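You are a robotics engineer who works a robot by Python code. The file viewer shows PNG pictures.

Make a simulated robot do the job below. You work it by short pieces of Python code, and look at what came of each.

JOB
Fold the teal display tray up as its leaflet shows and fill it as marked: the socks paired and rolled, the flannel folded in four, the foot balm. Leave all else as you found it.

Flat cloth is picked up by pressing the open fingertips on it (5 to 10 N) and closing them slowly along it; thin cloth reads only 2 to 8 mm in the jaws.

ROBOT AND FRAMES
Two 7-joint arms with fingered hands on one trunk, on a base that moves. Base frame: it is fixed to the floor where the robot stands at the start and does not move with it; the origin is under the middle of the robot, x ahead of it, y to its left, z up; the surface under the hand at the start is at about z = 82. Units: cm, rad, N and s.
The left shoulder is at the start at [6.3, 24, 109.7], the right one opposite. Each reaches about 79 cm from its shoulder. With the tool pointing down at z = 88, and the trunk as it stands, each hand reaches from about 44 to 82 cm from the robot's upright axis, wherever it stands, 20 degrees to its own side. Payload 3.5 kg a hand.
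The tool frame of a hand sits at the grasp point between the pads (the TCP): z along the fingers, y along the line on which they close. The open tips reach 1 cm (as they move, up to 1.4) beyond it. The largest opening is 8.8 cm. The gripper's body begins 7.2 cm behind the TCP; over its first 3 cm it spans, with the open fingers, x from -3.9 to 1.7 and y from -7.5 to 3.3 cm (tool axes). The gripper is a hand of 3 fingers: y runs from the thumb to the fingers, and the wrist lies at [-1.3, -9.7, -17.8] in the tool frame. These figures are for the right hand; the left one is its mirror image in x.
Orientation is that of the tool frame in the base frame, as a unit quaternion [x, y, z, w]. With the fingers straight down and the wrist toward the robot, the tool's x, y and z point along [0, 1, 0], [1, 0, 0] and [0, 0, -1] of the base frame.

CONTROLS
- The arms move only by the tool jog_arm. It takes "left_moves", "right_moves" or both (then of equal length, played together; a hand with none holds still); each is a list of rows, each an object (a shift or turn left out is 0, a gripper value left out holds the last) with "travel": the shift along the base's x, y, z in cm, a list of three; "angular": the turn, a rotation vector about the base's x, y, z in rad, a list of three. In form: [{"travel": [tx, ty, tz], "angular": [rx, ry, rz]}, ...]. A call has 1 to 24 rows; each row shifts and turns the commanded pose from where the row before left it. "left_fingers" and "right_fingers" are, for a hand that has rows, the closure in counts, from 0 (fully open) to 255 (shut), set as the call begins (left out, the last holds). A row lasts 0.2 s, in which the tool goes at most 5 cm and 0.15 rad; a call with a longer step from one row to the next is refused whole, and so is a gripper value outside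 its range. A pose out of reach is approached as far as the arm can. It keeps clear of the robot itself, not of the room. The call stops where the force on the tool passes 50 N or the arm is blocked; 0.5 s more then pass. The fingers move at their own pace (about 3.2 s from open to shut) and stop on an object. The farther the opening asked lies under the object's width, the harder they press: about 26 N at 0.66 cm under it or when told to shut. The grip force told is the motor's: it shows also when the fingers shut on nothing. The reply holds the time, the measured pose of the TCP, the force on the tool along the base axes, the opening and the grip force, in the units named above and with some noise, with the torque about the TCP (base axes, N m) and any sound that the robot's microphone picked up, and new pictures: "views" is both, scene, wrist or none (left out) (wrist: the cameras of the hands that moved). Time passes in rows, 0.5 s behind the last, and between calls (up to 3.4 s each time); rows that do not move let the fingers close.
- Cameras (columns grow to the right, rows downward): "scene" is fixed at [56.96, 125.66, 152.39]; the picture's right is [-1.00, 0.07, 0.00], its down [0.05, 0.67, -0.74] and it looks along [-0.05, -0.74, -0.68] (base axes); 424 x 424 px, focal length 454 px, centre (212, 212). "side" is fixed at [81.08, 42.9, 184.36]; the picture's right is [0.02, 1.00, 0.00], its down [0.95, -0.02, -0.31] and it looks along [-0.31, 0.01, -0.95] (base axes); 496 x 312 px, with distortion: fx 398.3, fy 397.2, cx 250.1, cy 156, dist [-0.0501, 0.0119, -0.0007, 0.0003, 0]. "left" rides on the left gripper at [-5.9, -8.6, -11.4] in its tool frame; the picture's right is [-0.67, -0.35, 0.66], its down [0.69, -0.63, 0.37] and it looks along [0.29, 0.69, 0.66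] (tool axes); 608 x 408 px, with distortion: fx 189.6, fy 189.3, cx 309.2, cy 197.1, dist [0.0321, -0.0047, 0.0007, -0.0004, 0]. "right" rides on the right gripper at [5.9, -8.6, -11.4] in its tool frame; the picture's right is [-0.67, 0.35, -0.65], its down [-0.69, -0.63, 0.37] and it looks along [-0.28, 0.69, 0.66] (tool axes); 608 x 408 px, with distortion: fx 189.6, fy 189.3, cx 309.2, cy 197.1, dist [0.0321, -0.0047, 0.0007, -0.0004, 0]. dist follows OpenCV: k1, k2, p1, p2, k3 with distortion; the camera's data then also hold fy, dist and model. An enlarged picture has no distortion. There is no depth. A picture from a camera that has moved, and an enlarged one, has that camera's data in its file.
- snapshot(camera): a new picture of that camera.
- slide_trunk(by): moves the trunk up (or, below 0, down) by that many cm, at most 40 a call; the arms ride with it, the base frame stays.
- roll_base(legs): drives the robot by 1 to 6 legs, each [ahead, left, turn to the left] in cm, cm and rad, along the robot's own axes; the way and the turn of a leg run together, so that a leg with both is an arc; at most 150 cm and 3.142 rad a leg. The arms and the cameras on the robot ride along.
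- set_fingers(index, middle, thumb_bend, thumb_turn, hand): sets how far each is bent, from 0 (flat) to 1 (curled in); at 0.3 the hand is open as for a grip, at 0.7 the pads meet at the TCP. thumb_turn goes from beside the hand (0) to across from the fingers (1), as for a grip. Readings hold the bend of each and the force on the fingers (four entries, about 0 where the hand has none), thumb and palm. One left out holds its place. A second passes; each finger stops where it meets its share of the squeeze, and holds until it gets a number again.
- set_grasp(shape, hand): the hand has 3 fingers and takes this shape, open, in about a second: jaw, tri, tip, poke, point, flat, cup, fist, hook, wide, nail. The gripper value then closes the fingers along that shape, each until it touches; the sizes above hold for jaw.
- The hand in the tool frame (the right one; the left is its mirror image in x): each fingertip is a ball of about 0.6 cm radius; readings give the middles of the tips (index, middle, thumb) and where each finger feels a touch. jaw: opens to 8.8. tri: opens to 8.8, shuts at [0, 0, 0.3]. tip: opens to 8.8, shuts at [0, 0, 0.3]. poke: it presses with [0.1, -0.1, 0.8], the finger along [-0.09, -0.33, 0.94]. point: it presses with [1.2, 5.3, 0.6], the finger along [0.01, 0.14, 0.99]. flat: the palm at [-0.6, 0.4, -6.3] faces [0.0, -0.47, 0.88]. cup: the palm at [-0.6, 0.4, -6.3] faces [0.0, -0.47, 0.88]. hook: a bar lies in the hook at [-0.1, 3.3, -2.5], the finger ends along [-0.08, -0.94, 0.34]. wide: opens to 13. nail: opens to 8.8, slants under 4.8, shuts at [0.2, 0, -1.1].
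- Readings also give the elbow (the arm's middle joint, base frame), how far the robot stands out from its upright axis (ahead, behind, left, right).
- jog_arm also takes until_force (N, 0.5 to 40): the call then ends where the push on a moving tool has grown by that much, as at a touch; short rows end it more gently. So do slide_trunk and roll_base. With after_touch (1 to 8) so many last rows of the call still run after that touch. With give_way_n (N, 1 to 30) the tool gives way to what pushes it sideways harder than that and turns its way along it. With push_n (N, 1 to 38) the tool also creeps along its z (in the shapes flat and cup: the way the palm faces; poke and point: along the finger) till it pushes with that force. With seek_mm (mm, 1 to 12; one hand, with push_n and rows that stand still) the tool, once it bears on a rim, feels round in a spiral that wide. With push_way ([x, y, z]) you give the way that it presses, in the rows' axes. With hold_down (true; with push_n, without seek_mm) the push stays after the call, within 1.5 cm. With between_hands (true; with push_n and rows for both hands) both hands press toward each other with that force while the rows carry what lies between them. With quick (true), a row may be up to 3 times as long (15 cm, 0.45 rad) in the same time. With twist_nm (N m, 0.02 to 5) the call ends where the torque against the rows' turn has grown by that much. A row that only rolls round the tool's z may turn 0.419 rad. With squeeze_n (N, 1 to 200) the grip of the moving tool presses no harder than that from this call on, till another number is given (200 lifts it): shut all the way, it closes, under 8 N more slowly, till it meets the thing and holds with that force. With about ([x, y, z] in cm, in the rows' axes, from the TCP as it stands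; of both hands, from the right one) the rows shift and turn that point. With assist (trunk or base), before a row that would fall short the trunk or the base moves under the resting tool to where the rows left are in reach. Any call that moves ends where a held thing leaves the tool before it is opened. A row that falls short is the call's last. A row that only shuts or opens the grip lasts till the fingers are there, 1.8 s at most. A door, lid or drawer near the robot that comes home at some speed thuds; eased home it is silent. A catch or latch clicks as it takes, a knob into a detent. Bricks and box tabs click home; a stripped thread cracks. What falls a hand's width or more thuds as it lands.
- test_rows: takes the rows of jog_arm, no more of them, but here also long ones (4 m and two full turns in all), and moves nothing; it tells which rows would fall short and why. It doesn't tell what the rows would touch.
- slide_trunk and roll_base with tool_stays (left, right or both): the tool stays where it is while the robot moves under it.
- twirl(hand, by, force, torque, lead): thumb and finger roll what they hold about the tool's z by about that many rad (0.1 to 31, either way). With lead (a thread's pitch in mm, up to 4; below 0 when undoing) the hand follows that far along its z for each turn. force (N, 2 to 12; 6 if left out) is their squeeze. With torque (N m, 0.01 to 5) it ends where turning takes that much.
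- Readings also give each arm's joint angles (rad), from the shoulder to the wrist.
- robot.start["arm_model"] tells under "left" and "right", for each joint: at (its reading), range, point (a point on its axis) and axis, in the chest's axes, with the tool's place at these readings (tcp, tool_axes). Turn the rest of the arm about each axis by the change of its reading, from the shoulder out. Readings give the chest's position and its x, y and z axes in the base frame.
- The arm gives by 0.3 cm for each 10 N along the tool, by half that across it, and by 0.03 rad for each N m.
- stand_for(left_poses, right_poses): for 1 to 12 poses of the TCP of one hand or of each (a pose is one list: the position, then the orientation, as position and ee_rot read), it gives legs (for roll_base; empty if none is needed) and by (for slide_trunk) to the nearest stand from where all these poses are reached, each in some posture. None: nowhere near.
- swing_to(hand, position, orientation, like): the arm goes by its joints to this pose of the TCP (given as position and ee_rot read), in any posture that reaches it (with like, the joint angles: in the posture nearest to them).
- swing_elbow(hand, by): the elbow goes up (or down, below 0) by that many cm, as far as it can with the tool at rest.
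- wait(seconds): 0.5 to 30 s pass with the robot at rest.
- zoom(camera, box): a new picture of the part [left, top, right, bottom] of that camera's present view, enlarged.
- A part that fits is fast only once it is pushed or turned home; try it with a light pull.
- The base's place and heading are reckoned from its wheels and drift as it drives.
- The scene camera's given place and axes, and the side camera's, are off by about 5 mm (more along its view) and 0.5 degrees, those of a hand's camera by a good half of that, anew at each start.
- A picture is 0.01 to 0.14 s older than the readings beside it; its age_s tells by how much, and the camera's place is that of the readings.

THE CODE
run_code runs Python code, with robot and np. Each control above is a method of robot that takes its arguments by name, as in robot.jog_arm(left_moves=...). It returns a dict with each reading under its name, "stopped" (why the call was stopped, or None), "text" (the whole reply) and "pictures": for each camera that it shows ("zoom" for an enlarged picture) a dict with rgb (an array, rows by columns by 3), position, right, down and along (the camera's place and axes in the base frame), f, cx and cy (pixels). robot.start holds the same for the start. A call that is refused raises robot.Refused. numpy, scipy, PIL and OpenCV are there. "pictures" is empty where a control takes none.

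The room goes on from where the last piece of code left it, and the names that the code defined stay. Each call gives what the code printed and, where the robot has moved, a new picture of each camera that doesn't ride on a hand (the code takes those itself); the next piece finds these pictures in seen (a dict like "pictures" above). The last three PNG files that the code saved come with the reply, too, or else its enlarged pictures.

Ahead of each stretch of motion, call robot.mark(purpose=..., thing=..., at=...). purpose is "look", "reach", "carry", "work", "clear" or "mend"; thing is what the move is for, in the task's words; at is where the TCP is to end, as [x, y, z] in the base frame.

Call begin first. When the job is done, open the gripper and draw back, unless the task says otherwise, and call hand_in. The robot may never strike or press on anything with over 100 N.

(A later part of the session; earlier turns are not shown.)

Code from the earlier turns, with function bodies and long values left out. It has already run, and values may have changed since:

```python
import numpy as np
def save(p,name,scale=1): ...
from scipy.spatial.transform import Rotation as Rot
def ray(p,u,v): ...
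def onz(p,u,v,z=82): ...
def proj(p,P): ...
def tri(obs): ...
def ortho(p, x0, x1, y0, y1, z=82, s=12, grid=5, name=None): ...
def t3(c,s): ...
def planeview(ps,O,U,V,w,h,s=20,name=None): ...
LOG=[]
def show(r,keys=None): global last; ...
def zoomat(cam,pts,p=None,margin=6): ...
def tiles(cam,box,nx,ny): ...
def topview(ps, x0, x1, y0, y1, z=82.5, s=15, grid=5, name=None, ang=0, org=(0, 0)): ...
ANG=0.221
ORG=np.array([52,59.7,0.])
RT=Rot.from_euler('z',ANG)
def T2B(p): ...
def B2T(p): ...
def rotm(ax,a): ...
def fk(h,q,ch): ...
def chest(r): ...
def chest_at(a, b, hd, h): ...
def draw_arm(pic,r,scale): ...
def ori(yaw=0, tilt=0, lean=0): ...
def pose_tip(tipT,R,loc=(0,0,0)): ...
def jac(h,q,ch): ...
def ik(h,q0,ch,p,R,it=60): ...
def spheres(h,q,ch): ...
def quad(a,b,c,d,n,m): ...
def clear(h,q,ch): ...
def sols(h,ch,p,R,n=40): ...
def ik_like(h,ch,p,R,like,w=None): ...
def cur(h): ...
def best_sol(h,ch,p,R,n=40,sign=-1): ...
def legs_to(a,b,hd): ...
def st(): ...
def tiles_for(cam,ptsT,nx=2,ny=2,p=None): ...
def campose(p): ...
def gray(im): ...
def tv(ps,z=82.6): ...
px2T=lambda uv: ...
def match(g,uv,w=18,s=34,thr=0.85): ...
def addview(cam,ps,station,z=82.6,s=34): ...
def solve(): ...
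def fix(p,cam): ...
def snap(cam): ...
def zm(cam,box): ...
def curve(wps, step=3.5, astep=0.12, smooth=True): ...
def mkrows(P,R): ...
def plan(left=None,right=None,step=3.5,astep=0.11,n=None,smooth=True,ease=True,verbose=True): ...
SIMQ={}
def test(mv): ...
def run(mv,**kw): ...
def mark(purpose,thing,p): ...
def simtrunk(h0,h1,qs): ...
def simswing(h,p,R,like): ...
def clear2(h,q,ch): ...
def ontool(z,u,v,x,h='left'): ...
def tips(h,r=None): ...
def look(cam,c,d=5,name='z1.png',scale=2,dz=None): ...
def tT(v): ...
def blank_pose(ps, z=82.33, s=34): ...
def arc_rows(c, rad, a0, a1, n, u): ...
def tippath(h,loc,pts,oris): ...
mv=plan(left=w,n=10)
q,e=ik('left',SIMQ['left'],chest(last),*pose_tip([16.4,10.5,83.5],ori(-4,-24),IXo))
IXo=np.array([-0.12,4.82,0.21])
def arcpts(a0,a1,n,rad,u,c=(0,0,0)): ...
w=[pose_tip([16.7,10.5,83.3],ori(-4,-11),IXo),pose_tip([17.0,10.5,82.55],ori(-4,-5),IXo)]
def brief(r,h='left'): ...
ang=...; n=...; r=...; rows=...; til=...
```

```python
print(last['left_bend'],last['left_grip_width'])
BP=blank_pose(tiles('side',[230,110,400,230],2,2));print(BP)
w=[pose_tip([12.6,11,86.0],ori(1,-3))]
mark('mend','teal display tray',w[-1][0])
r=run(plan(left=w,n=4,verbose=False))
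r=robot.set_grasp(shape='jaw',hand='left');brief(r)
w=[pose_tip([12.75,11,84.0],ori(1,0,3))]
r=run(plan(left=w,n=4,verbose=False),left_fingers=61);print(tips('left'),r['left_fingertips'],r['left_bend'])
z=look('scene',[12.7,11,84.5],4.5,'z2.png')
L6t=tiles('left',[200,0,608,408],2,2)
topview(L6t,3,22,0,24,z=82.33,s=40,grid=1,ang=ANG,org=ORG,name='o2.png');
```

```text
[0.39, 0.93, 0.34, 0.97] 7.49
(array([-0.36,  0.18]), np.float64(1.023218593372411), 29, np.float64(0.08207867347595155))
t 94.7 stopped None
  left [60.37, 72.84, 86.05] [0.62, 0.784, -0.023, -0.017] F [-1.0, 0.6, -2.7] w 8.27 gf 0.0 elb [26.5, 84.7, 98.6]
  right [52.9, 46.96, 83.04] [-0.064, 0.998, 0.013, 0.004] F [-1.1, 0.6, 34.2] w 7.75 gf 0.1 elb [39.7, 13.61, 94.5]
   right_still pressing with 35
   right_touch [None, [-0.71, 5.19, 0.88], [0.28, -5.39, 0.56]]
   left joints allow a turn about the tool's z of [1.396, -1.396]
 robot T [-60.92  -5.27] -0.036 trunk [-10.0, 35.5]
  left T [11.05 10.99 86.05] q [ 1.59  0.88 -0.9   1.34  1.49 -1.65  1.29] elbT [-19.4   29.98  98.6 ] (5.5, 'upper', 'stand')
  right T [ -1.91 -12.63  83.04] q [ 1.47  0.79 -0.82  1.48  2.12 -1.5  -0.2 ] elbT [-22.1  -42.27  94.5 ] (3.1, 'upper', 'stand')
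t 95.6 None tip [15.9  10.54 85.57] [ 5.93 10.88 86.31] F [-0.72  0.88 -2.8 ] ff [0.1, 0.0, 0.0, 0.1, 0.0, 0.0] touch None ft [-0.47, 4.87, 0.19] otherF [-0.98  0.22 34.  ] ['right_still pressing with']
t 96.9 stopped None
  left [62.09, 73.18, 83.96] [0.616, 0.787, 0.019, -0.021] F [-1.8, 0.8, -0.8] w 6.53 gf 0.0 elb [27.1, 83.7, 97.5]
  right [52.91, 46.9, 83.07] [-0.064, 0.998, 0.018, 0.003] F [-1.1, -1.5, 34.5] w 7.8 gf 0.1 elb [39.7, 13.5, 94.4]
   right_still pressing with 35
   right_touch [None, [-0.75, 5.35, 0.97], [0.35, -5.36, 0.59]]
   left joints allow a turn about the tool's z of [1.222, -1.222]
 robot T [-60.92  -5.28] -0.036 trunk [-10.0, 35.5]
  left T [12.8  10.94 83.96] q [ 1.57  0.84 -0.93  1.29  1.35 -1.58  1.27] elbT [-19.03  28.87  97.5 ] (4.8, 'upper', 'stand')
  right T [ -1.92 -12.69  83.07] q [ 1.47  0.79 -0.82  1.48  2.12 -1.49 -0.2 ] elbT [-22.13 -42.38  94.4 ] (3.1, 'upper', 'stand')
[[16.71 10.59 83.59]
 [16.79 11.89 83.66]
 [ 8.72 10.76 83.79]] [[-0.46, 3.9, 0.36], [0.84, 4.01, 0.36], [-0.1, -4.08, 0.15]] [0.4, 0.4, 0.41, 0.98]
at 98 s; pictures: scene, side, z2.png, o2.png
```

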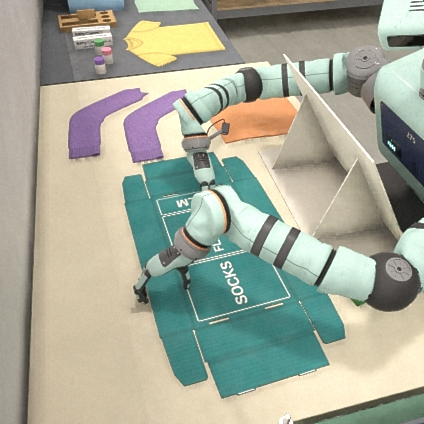

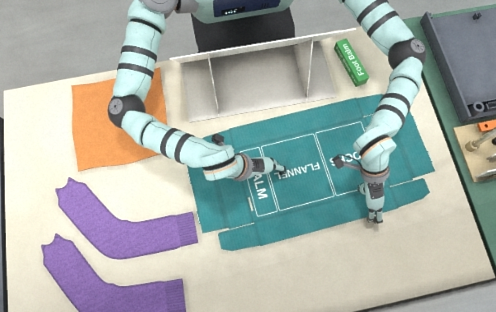

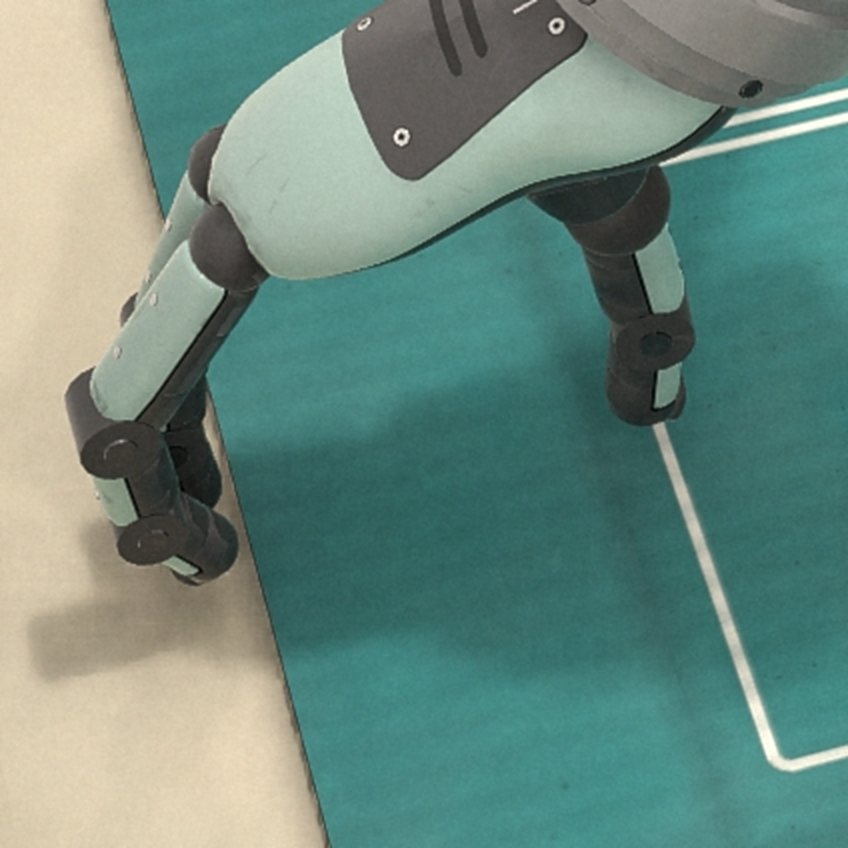

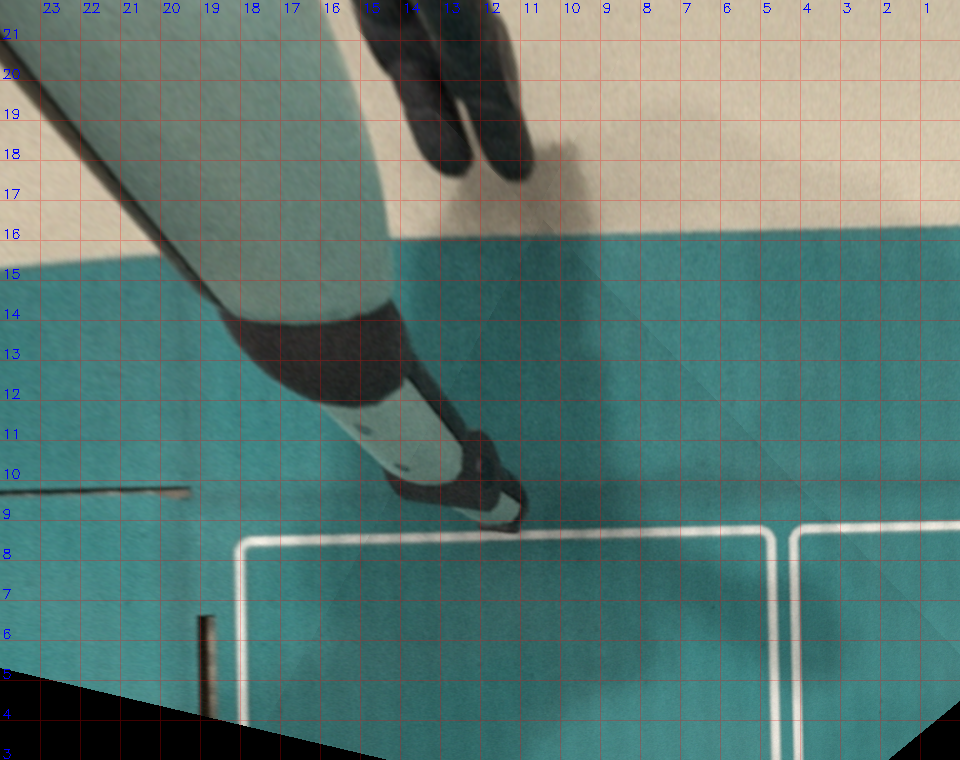

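```python
w=[pose_tip([12.58,11,83.12],ori(1,-0.7,1))]
mark('work','teal display tray',w[-1][0])
mv=plan(left=w,n=2,verbose=False);mv['left_moves']+=[{}]*5
r=robot.jog_arm(**mv,push_n=24,hold_down=True);brief(r)
r=robot.jog_arm(left_moves=[{}]*6,left_fingers=110,squeeze_n=18,push_n=24,hold_down=True);brief(r);print(r['left_grip_width'],r['left_finger_force'],r['left_fingertips'],r['left_wrist_torque'])
z=look('scene',[12.7,11,84],4.5,'z2.png')
```

```text
t 100.0 None tip [16.49 10.55 82.68] [ 8.75 10.92 82.99] F [ 5.81 -0.59 23.5 ] ff [0.0, 3.6, 0.0, 0.0, 20.6, 0.0] touch [None, [0.71, 3.97, 0.95], [-0.3, -4.44, 0.94]] ft [-0.46, 3.9, 0.36] otherF [ 1.81  1.23 35.7 ] ['left_still pressing with', 'right_still pressing with']
t 102.0 None tip [16.11 10.47 82.73] [ 8.7  10.93 82.94] F [ 3.11  0.63 23.8 ] ff [3.1, 2.8, 0.0, 0.1, 20.9, 0.1] touch [[-0.51, 3.41, 0.77], [0.75, 3.63, 0.9], [-0.28, -4.39, 0.92]] ft [-0.52, 3.6, 0.26] otherF [ 2.79  1.01 34.3 ] ['left_still pressing with', 'right_still pressing with']
5.98 5.0 [[-0.52, 3.6, 0.26], [0.86, 3.75, 0.33], [0.03, -3.81, 0.23]] [-0.19, 0.67, -0.14]
at 102 s; pictures: scene, side, z2.png
```

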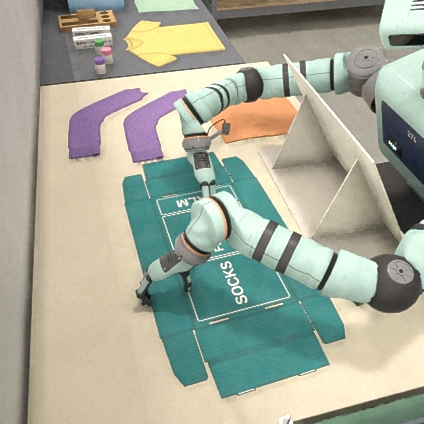

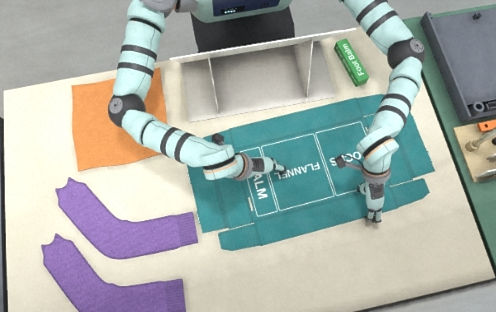

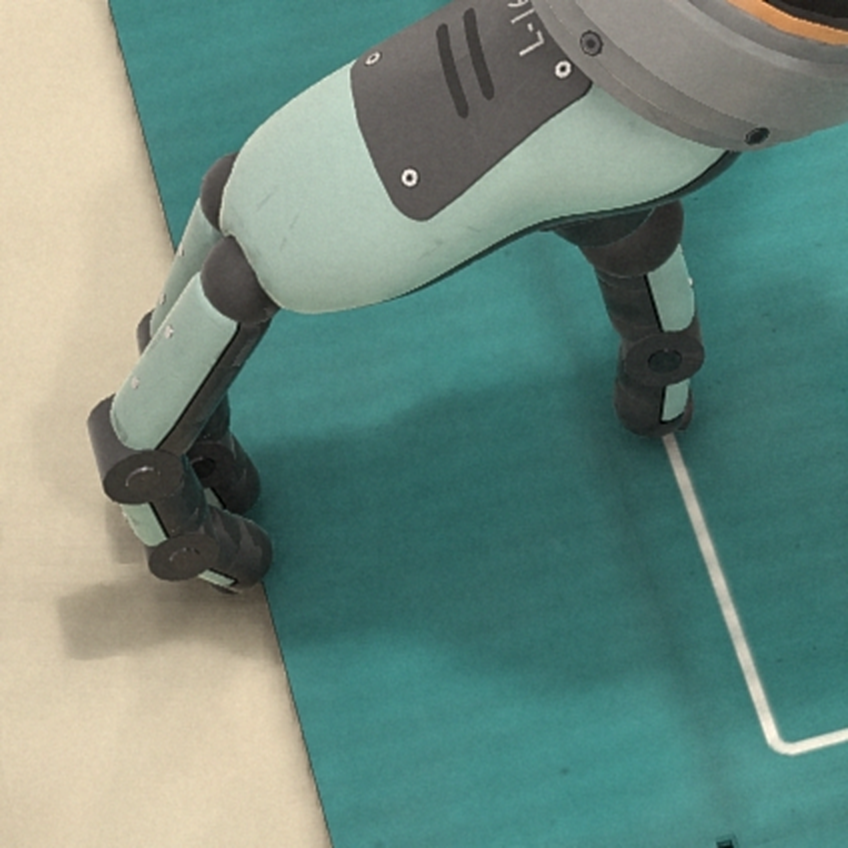

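```python
r=robot.wait(seconds=0.5);brief(r);print(r['left_grip_width'],r['left_finger_force'],r['left_fingertips'],r['left_wrist_torque'],r['left_bend'])
z=look('left',[16.3,11,82.8],1.5,'z1.png')
R6t=tiles('right',[300,100,460,408],1,3)
b=topview(R6t,5,20,-22,-4,z=82.33,s=50,grid=1,ang=ANG,org=ORG,name='o1.png')
```

```text
t 104.7 None tip [16.1  10.47 82.73] [ 8.69 10.93 82.94] F [ 2.93  0.26 23.  ] ff [2.9, 2.4, 0.0, 0.0, 20.6, 0.0] touch [[-0.49, 3.44, 0.69], [0.75, 3.58, 0.82], [-0.29, -4.31, 0.94]] ft [-0.52, 3.6, 0.26] otherF [ 1.97  1.92 34.3 ] ['left_still pressing with', 'right_still pressing with']
5.98 4.6 [[-0.52, 3.6, 0.26], [0.86, 3.75, 0.33], [0.03, -3.81, 0.23]] [-0.2, 0.61, -0.14] [0.43, 0.42, 0.43, 0.99]
at 106 s; pictures: scene, side, z1.png, o1.png
```

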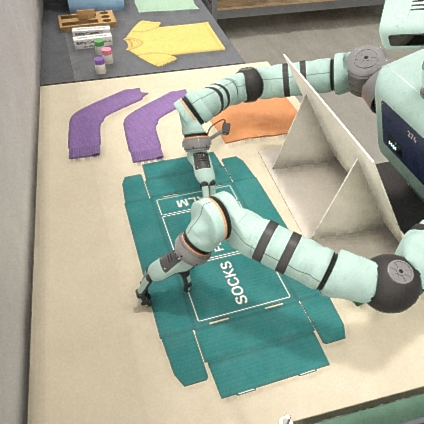

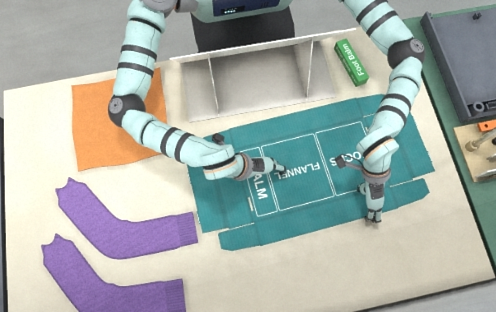

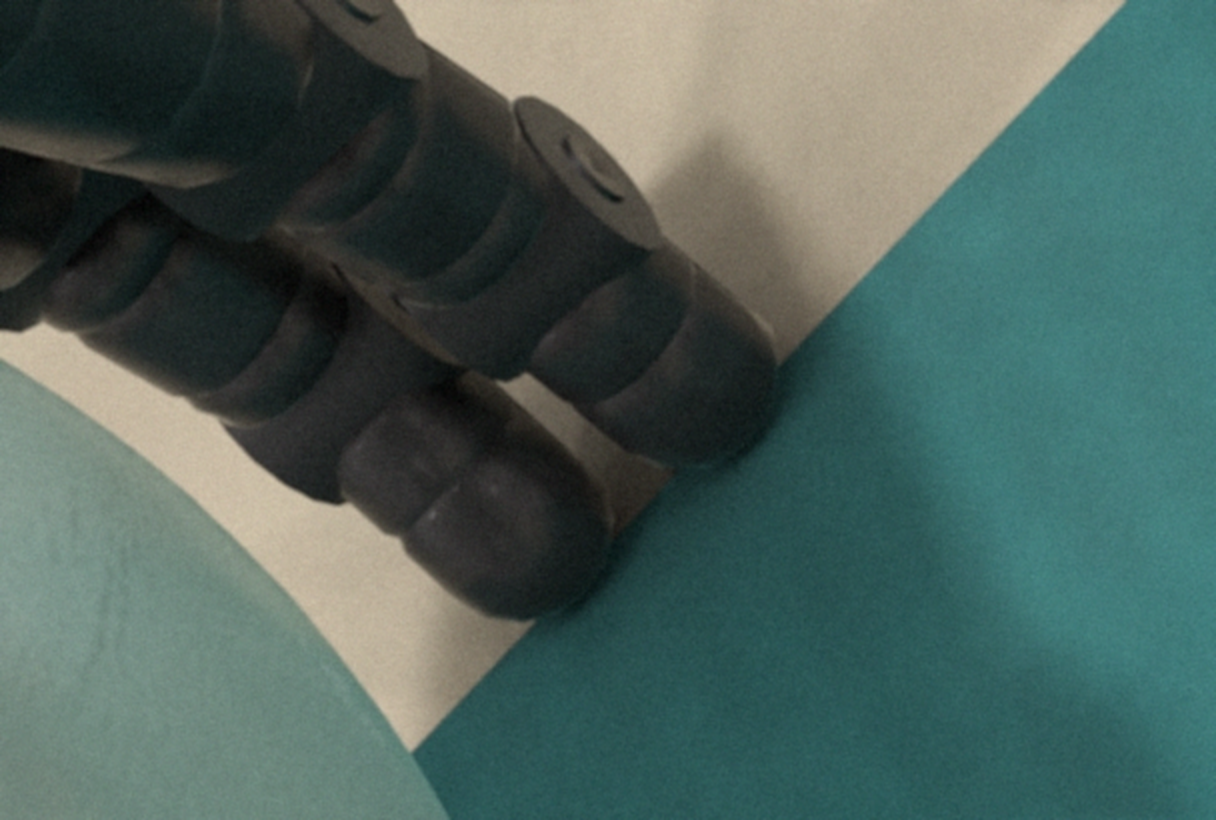

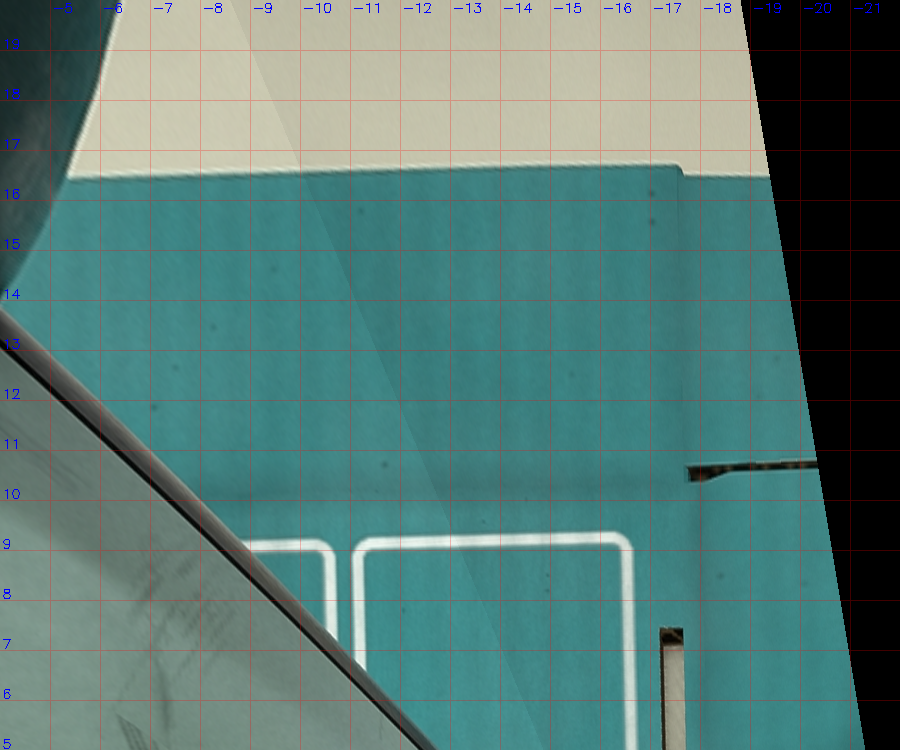

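```python
def cmdpose(h):
    p,R,q=cur(h);F=np.array(last[h+'_ft_force']);ff=sum(last[h+'_finger forces'])
    if np.linalg.norm(F)<6 and ff<2: return p,R
    z=R[:,2];Fz=(F@z)*z;return p-0.03*Fz-0.015*(F-Fz),R
_cur=cur
def planc(**kw):
    # like plan, but starts from the commanded pose of a pressing hand
    global cur
    cur=lambda h:(*cmdpose(h),_cur(h)[2])
    try: return plan(**kw)
    finally: cur=_cur
JO=np.array([0.2,4.93,0.24])
w=[pose_tip([17.1,11,83.4],ori(2.5,-3,2),JO),pose_tip([16.9,11,83.1],ori(3,-5,3),JO),pose_tip([16.72,11,82.72],ori(3,-5,3),JO)]
mark('mend','teal display tray',w[-1][0])
mv=planc(left=w,n=7,verbose=False)
r=robot.jog_arm(**mv,left_fingers=0,squeeze_n=8);brief(r);print(tips('left'))
r=robot.jog_arm(left_moves=[{}]*4,push_n=2);brief(r);print(tips('left'))
z=look('scene',[16,11.5,84],2.5,'z2.png');z=look('left',[16.3,11,82.8],1.5,'z1.png')
```

```text
Traceback (most recent call last):
  File "code40", line 3, in cmdpose
    p,R,q=cur(h);F=np.array(last[h+'_ft_force']);ff=sum(last[h+'_finger forces'])
          ~~~^^^
  File "code40", line 10, in <lambda>
    cur=lambda h:(*cmdpose(h),_cur(h)[2])
                   ~~~~~~~^^^
  File "code40", line 3, in cmdpose
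    p,R,q=cur(h);F=np.array(last[h+'_ft_force']);ff=sum(last[h+'_finger forces'])
          ~~~^^^
  File "code40", line 10, in <lambda>
    cur=lambda h:(*cmdpose(h),_cur(h)[2])
                   ~~~~~~~^^^
RecursionError: maximum recursion depth exceeded
at 106 s; pictures: none, as the robot has not moved
```

```python
def cur(h): return np.array(last[h+'_position'],float),Rot.from_quat(last[h+'_ee_rot']).as_matrix(),np.array(last[h+'_joint angles'],float)
_cur=cur
def cmdpose(h):
    p,R,q=_cur(h);F=np.array(last[h+'_ft_force']);ff=sum(last[h+'_finger forces'])
    if np.linalg.norm(F)<6 and ff<2: return p,R
    z=R[:,2];Fz=(F@z)*z;return p-0.03*Fz-0.015*(F-Fz),R
mv=planc(left=w,n=7,verbose=False);print(np.sum([x['travel'] for x in mv['left_moves']],0))
r=robot.jog_arm(**mv,left_fingers=0,squeeze_n=8);brief(r);print(tips('left'))
r=robot.jog_arm(left_moves=[{}]*4,push_n=2);brief(r);print(tips('left'))
z=look('scene',[16,11.5,84],2.5,'z2.png');z=look('left',[16.3,11,82.8],1.5,'z1.png')
```

```text
[-0.5  -0.54  0.99]
t 109.7 None tip [16.82 10.45 82.55] [ 6.89 10.39 83.36] F [1.77 1.96 5.2 ] ff [0.2, 6.3, 0.0, 0.0, 0.0, 0.0] touch [None, [0.68, 5.49, 0.94], None] ft [-0.5, 4.84, 0.3] otherF [ 1.79  0.21 35.5 ] ['right_still pressing with']
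[[16.82 10.45 82.55]
 [17.2  11.9  82.76]
 [ 6.89 10.39 83.36]]
t 111.0 None tip [16.87 10.42 82.65] [ 6.95 10.34 83.52] F [2.73 1.64 3.2 ] ff [0.0, 5.1, 0.0, 0.0, 0.0, 0.0] touch [None, [0.52, 5.16, 0.97], None] ft [-0.5, 4.84, 0.3] otherF [ 0.26  0.25 36.6 ] ['right_still pressing with']
[[16.87 10.42 82.65]
 [16.92 11.77 82.68]
 [ 6.95 10.34 83.52]]
at 112 s; pictures: scene, side, z2.png, z1.png
```

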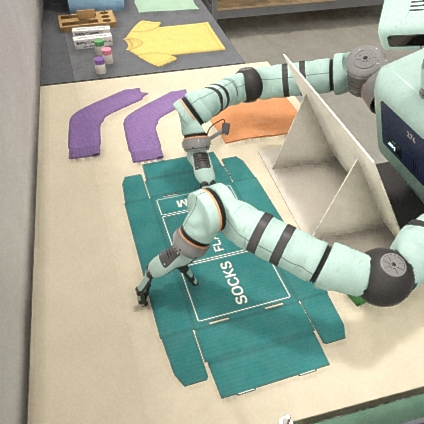

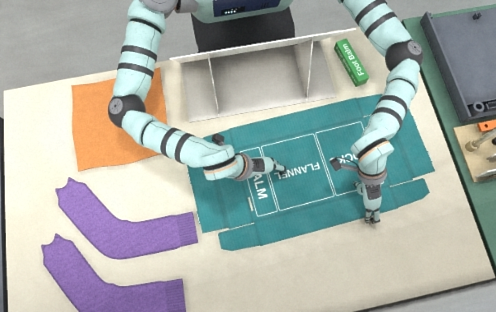

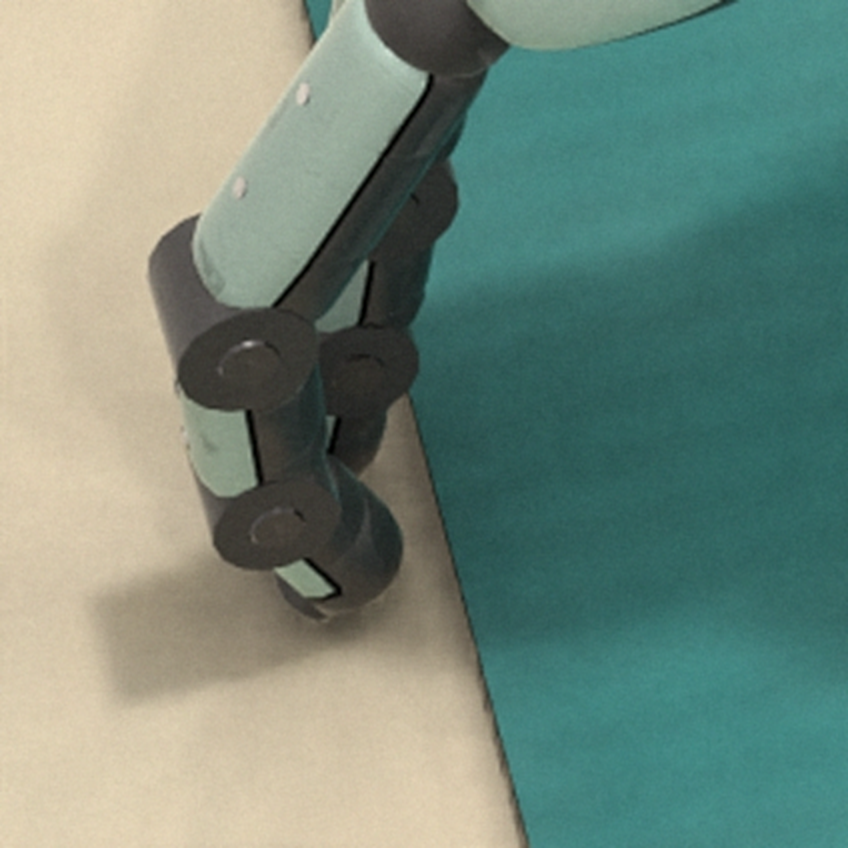

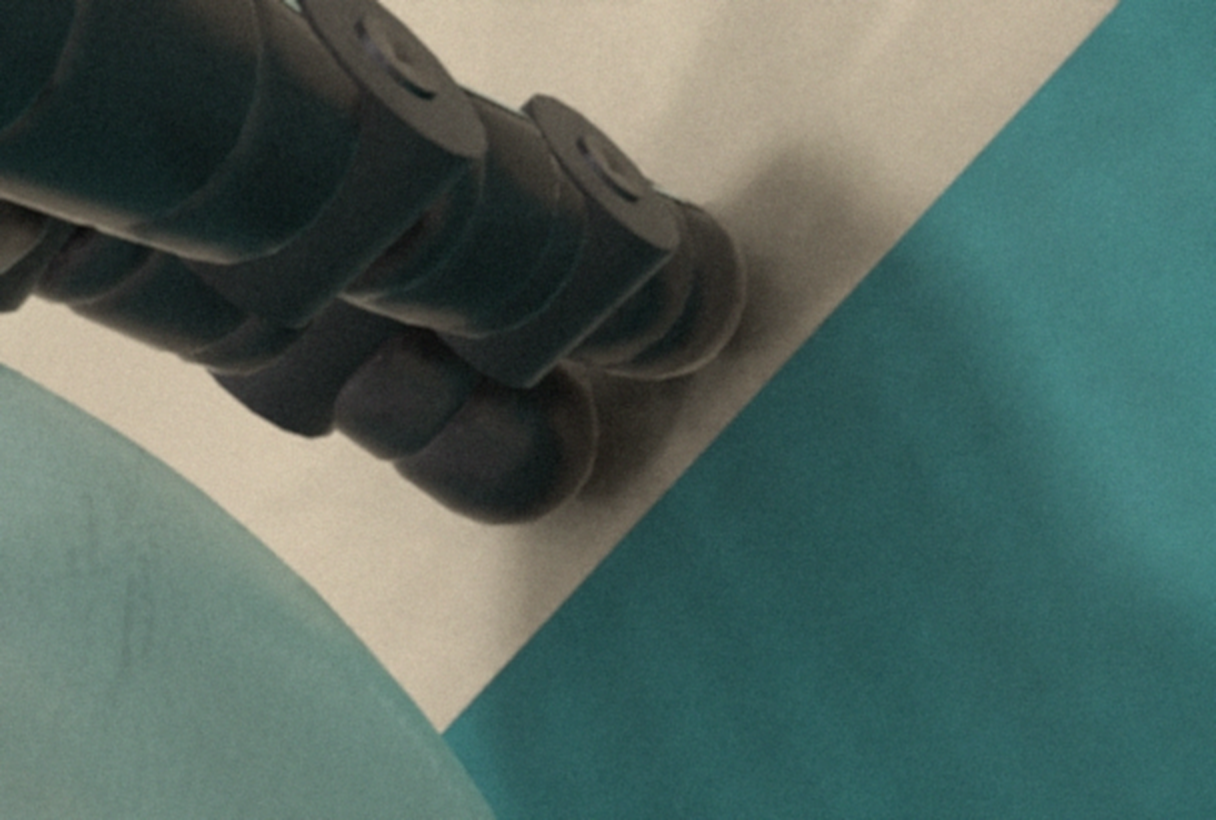

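```python
mark('mend','teal display tray',cur('left')[0]+tT([-0.25,0,0]))
r=robot.jog_arm(left_moves=[{'travel':tT([0,0,0.3])},{'travel':tT([0,0,0.3])},{},{'travel':tT([-0.1,0,-0.25])},{'travel':tT([-0.15,0,-0.25])}]);brief(r);print(tips('left'))
z=look('scene',[16,11.5,84],2.5,'z2.png');z=look('left',[16.3,11,82.8],1.5,'z1.png')
```

```text
t 113.2 None tip [16.59 10.5  82.64] [ 6.67 10.45 83.57] F [1.2  0.34 1.1 ] ff [0.1, 1.9, 0.0, 0.0, 0.0, 0.0] touch [None, [0.56, 5.26, 0.9], None] ft [-0.5, 4.84, 0.3] otherF [ 0.68 -0.15 33.6 ] ['right_still pressing with']
[[16.59 10.5  82.64]
 [16.68 11.97 82.72]
 [ 6.67 10.45 83.57]]
at 114 s; pictures: scene, side, z2.png, z1.png
```

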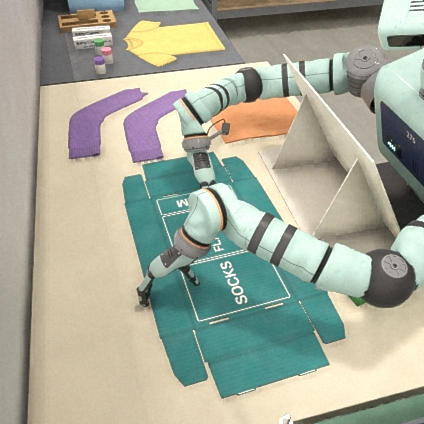

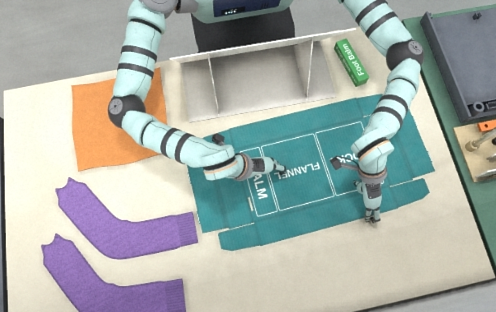

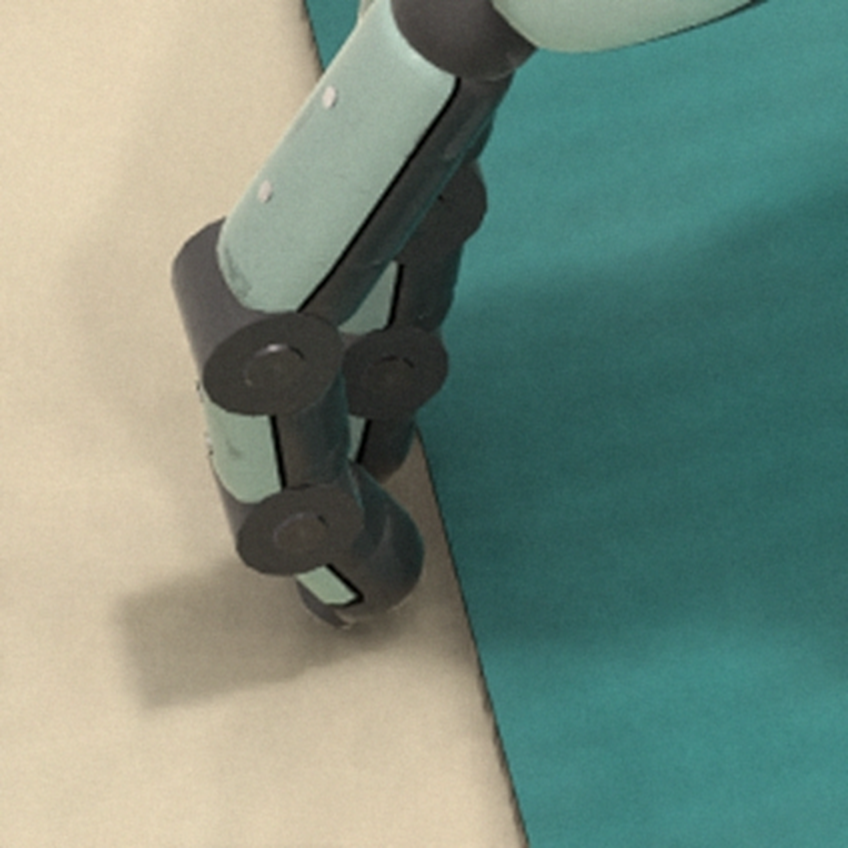

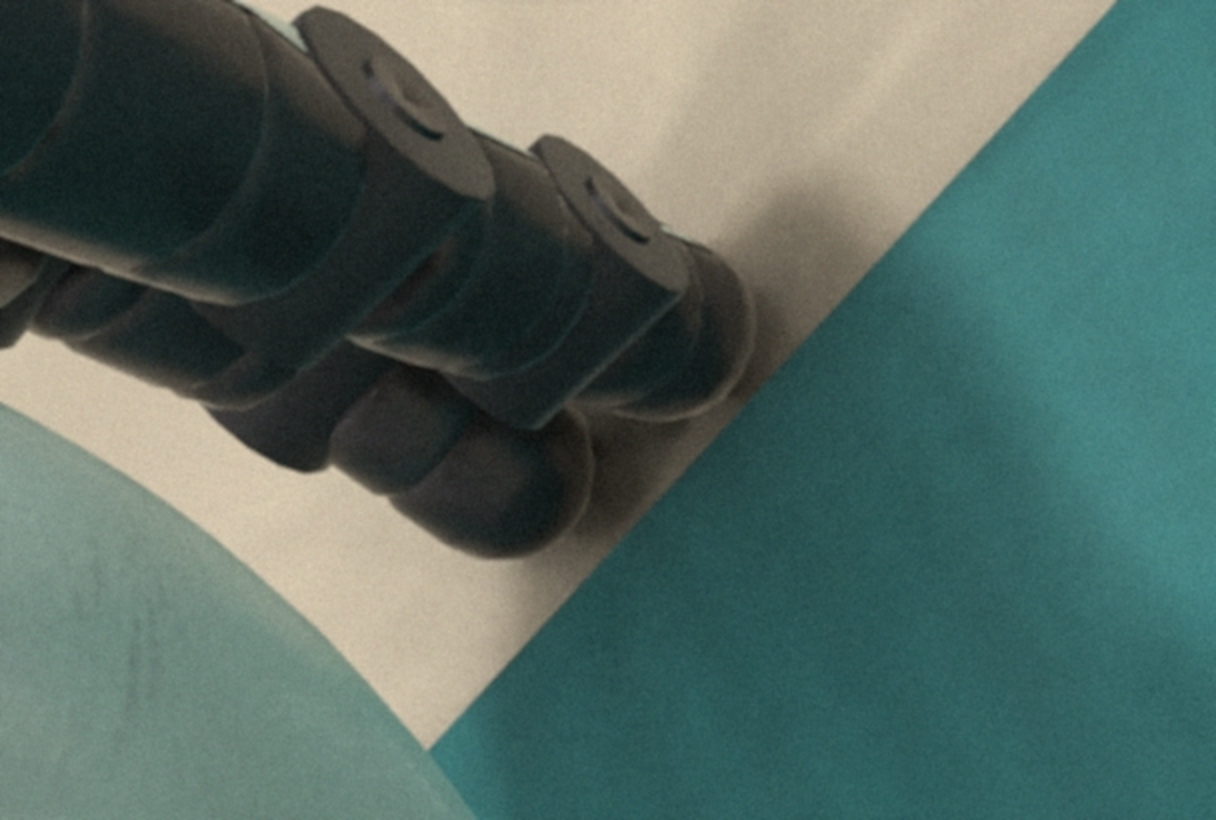

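```python
IXj=np.array([-0.5,4.84,0.3]);t0=tips('left')[0]
rows=tippath('left',IXj,[t0,t0+[-0.03,0,-0.04],t0+[-0.06,0,-0.08]],[ori(3,-5,3),ori(3,-5,6.5),ori(3,-5,10)])
mark('work','teal display tray',cur('left')[0]+tT([1,0,0.3]))
r=robot.jog_arm(left_moves=rows,squeeze_n=10);brief(r);print(tips('left'))
r=robot.set_fingers(hand='left',index=0.6);brief(r);print(tips('left'),r['left_bend'],r['left_finger_force'])
z=look('scene',[16,11.5,84],2.5,'z2.png');z=look('left',[16.3,11,82.8],1.5,'z1.png')
def wallraise():
    ps=tiles('right',[340,150,420,408],1,2)
    im=topview(ps,8,24,-14,-12,z=82.33,s=50,grid=0,ang=ANG,org=ORG).astype(float);g=im[:,:,0].mean(1)
    i=np.argmax(g<110);return 24-i/50
print('far edge seen at',wallraise())
```

```text
t 115.2 None tip [16.51 10.42 82.54] [ 6.59 10.34 83.49] F [-0.4  0.5  2. ] ff [0.4, 2.5, 0.0, 0.0, 0.0, 0.0] touch [[-0.52, 4.81, 0.83], [0.55, 5.09, 1.05], None] ft [-0.5, 4.84, 0.3] otherF [ 1.14  0.05 33.8 ] ['right_still pressing with']
[[16.51 10.42 82.54]
 [16.51 11.85 82.68]
 [ 6.59 10.34 83.49]]
t 116.1 None tip [16.34 10.24 82.61] [ 6.62 10.32 83.51] F [1.28 2.07 3.  ] ff [2.2, 2.2, 0.0, 0.1, 0.0, 0.0] touch [[-0.57, 4.38, 0.72], [0.6, 5.05, 1.0], None] ft [-0.66, 4.63, 0.24] otherF [ 0.93 -1.34 35.2 ] ['right_still pressing with']
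[[16.34 10.24 82.61]
 [16.43 11.84 82.73]
 [ 6.62 10.32 83.51]] [0.33, 0.31, 0.3, 0.97] 2.4
far edge seen at 16.6
at 118 s; pictures: scene, side, z2.png, z1.png
```

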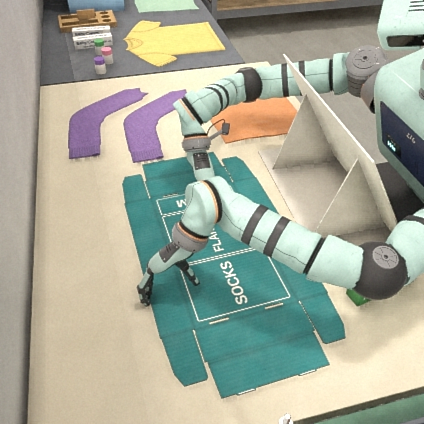

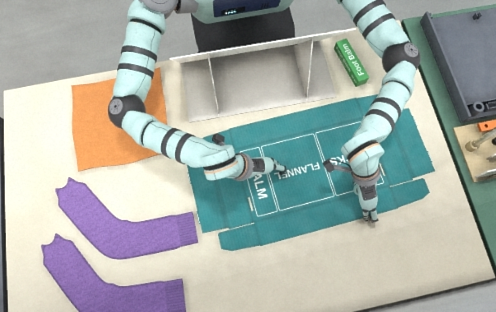

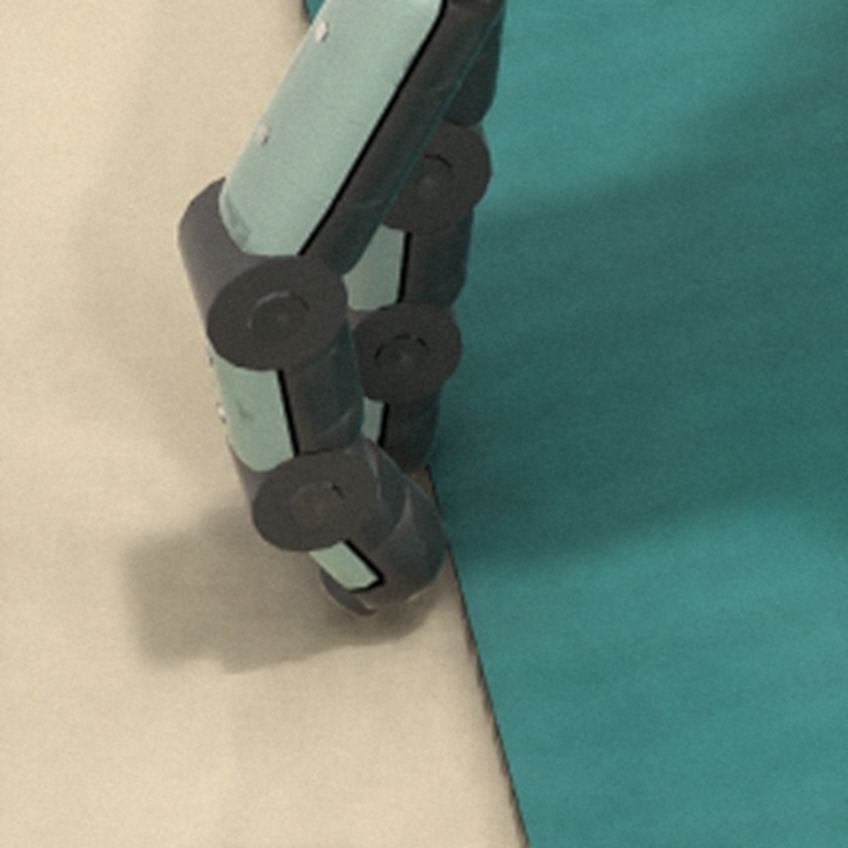

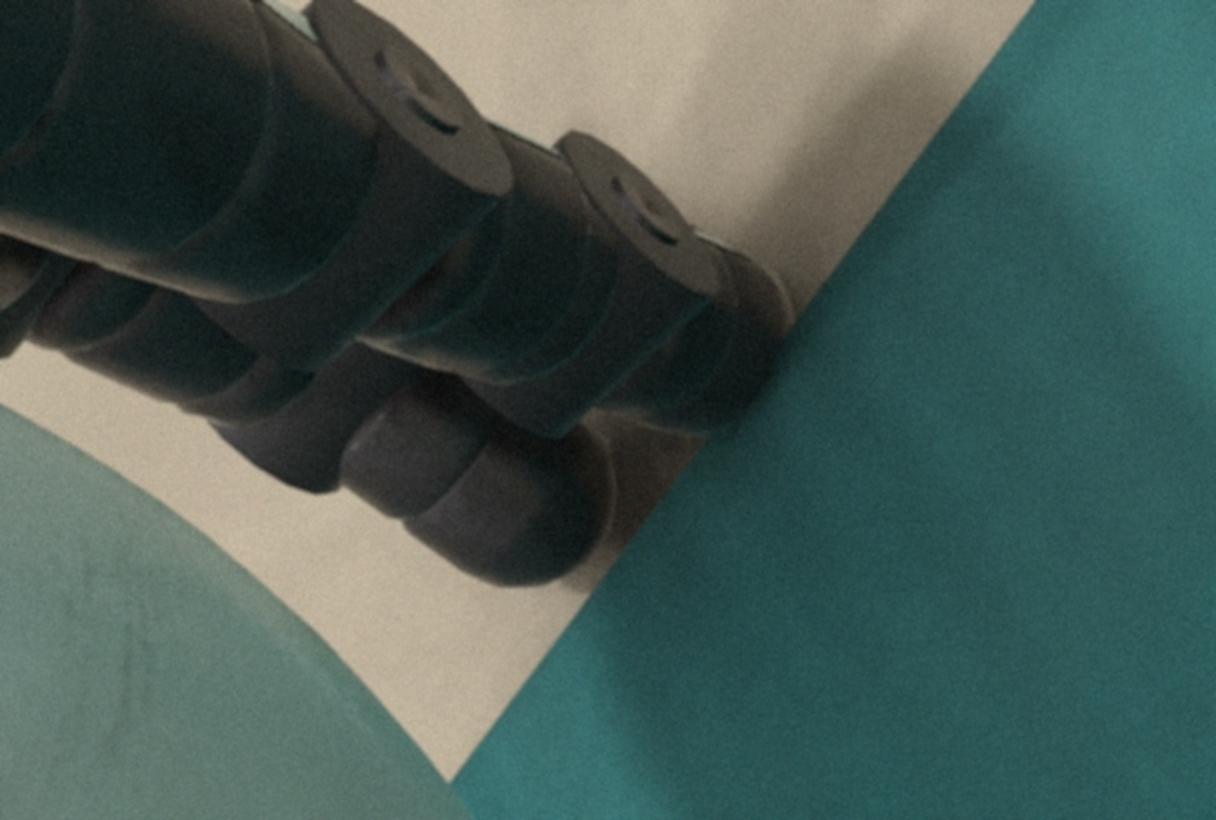

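```python
r=robot.jog_arm(left_moves=[{}],squeeze_n=22);brief(r)
r=robot.set_fingers(hand='left',index=0.65);brief(r);print(r['left_bend'],r['left_finger_force'],wallraise())
for k in range(2):
    r=robot.jog_arm(left_moves=[{'travel':tT([0.15,0,0.03])}]*3);brief(r);print(r['left_bend'],r['left_finger_force'],wallraise())
z=look('scene',[16,11.5,84],2.5,'z2.png');z=look('left',[16.3,11,82.8],1.5,'z1.png')
```

```text
t 120.3 None tip [16.21 10.23 82.47] [ 6.66 10.31 83.51] F [3.13 1.14 3.4 ] ff [3.3, 2.5, 0.0, 0.1, 0.0, 0.1] touch [[-0.56, 4.19, 0.62], [0.68, 4.97, 1.11], None] ft [-0.69, 4.47, 0.41] otherF [ 0.49 -1.03 34.8 ] ['right_still pressing with']
t 121.2 None tip [16.55 10.23 82.58] [ 6.56 10.31 83.5 ] F [-0.15  1.16  2.7 ] ff [0.0, 3.8, 0.0, 0.0, 0.0, 0.1] touch [None, [0.56, 5.14, 1.1], None] ft [-0.65, 4.9, 0.24] otherF [ 1.2  -0.58 34.  ] ['right_still pressing with']
[0.31, 0.31, 0.3, 0.97] 1.7 16.62
t 122.2 None tip [16.98 10.22 82.62] [ 6.97 10.33 83.56] F [-1.59  0.67  0.5 ] ff [0.0, 1.9, 0.0, 0.1, 0.0, 0.1] touch [None, [0.63, 4.99, 1.1], None] ft [-0.68, 4.93, 0.21] otherF [ 0.28 -1.5  34.2 ] ['right_still pressing with']
[0.31, 0.32, 0.3, 0.97] 0.5 16.62
t 123.5 None tip [17.52 10.25 82.64] [ 7.51 10.36 83.6 ] F [-1.84  0.93 -0.6 ] ff [0.0, 0.7, 0.0, 0.0, 0.0, 0.0] touch [None, [0.58, 5.01, 1.04], None] ft [-0.68, 4.93, 0.21] otherF [ 0.85 -1.22 34.1 ] ['right_still pressing with']
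[0.31, 0.32, 0.3, 0.97] 0.1 16.62
at 124 s; pictures: scene, side, z2.png, z1.png
```

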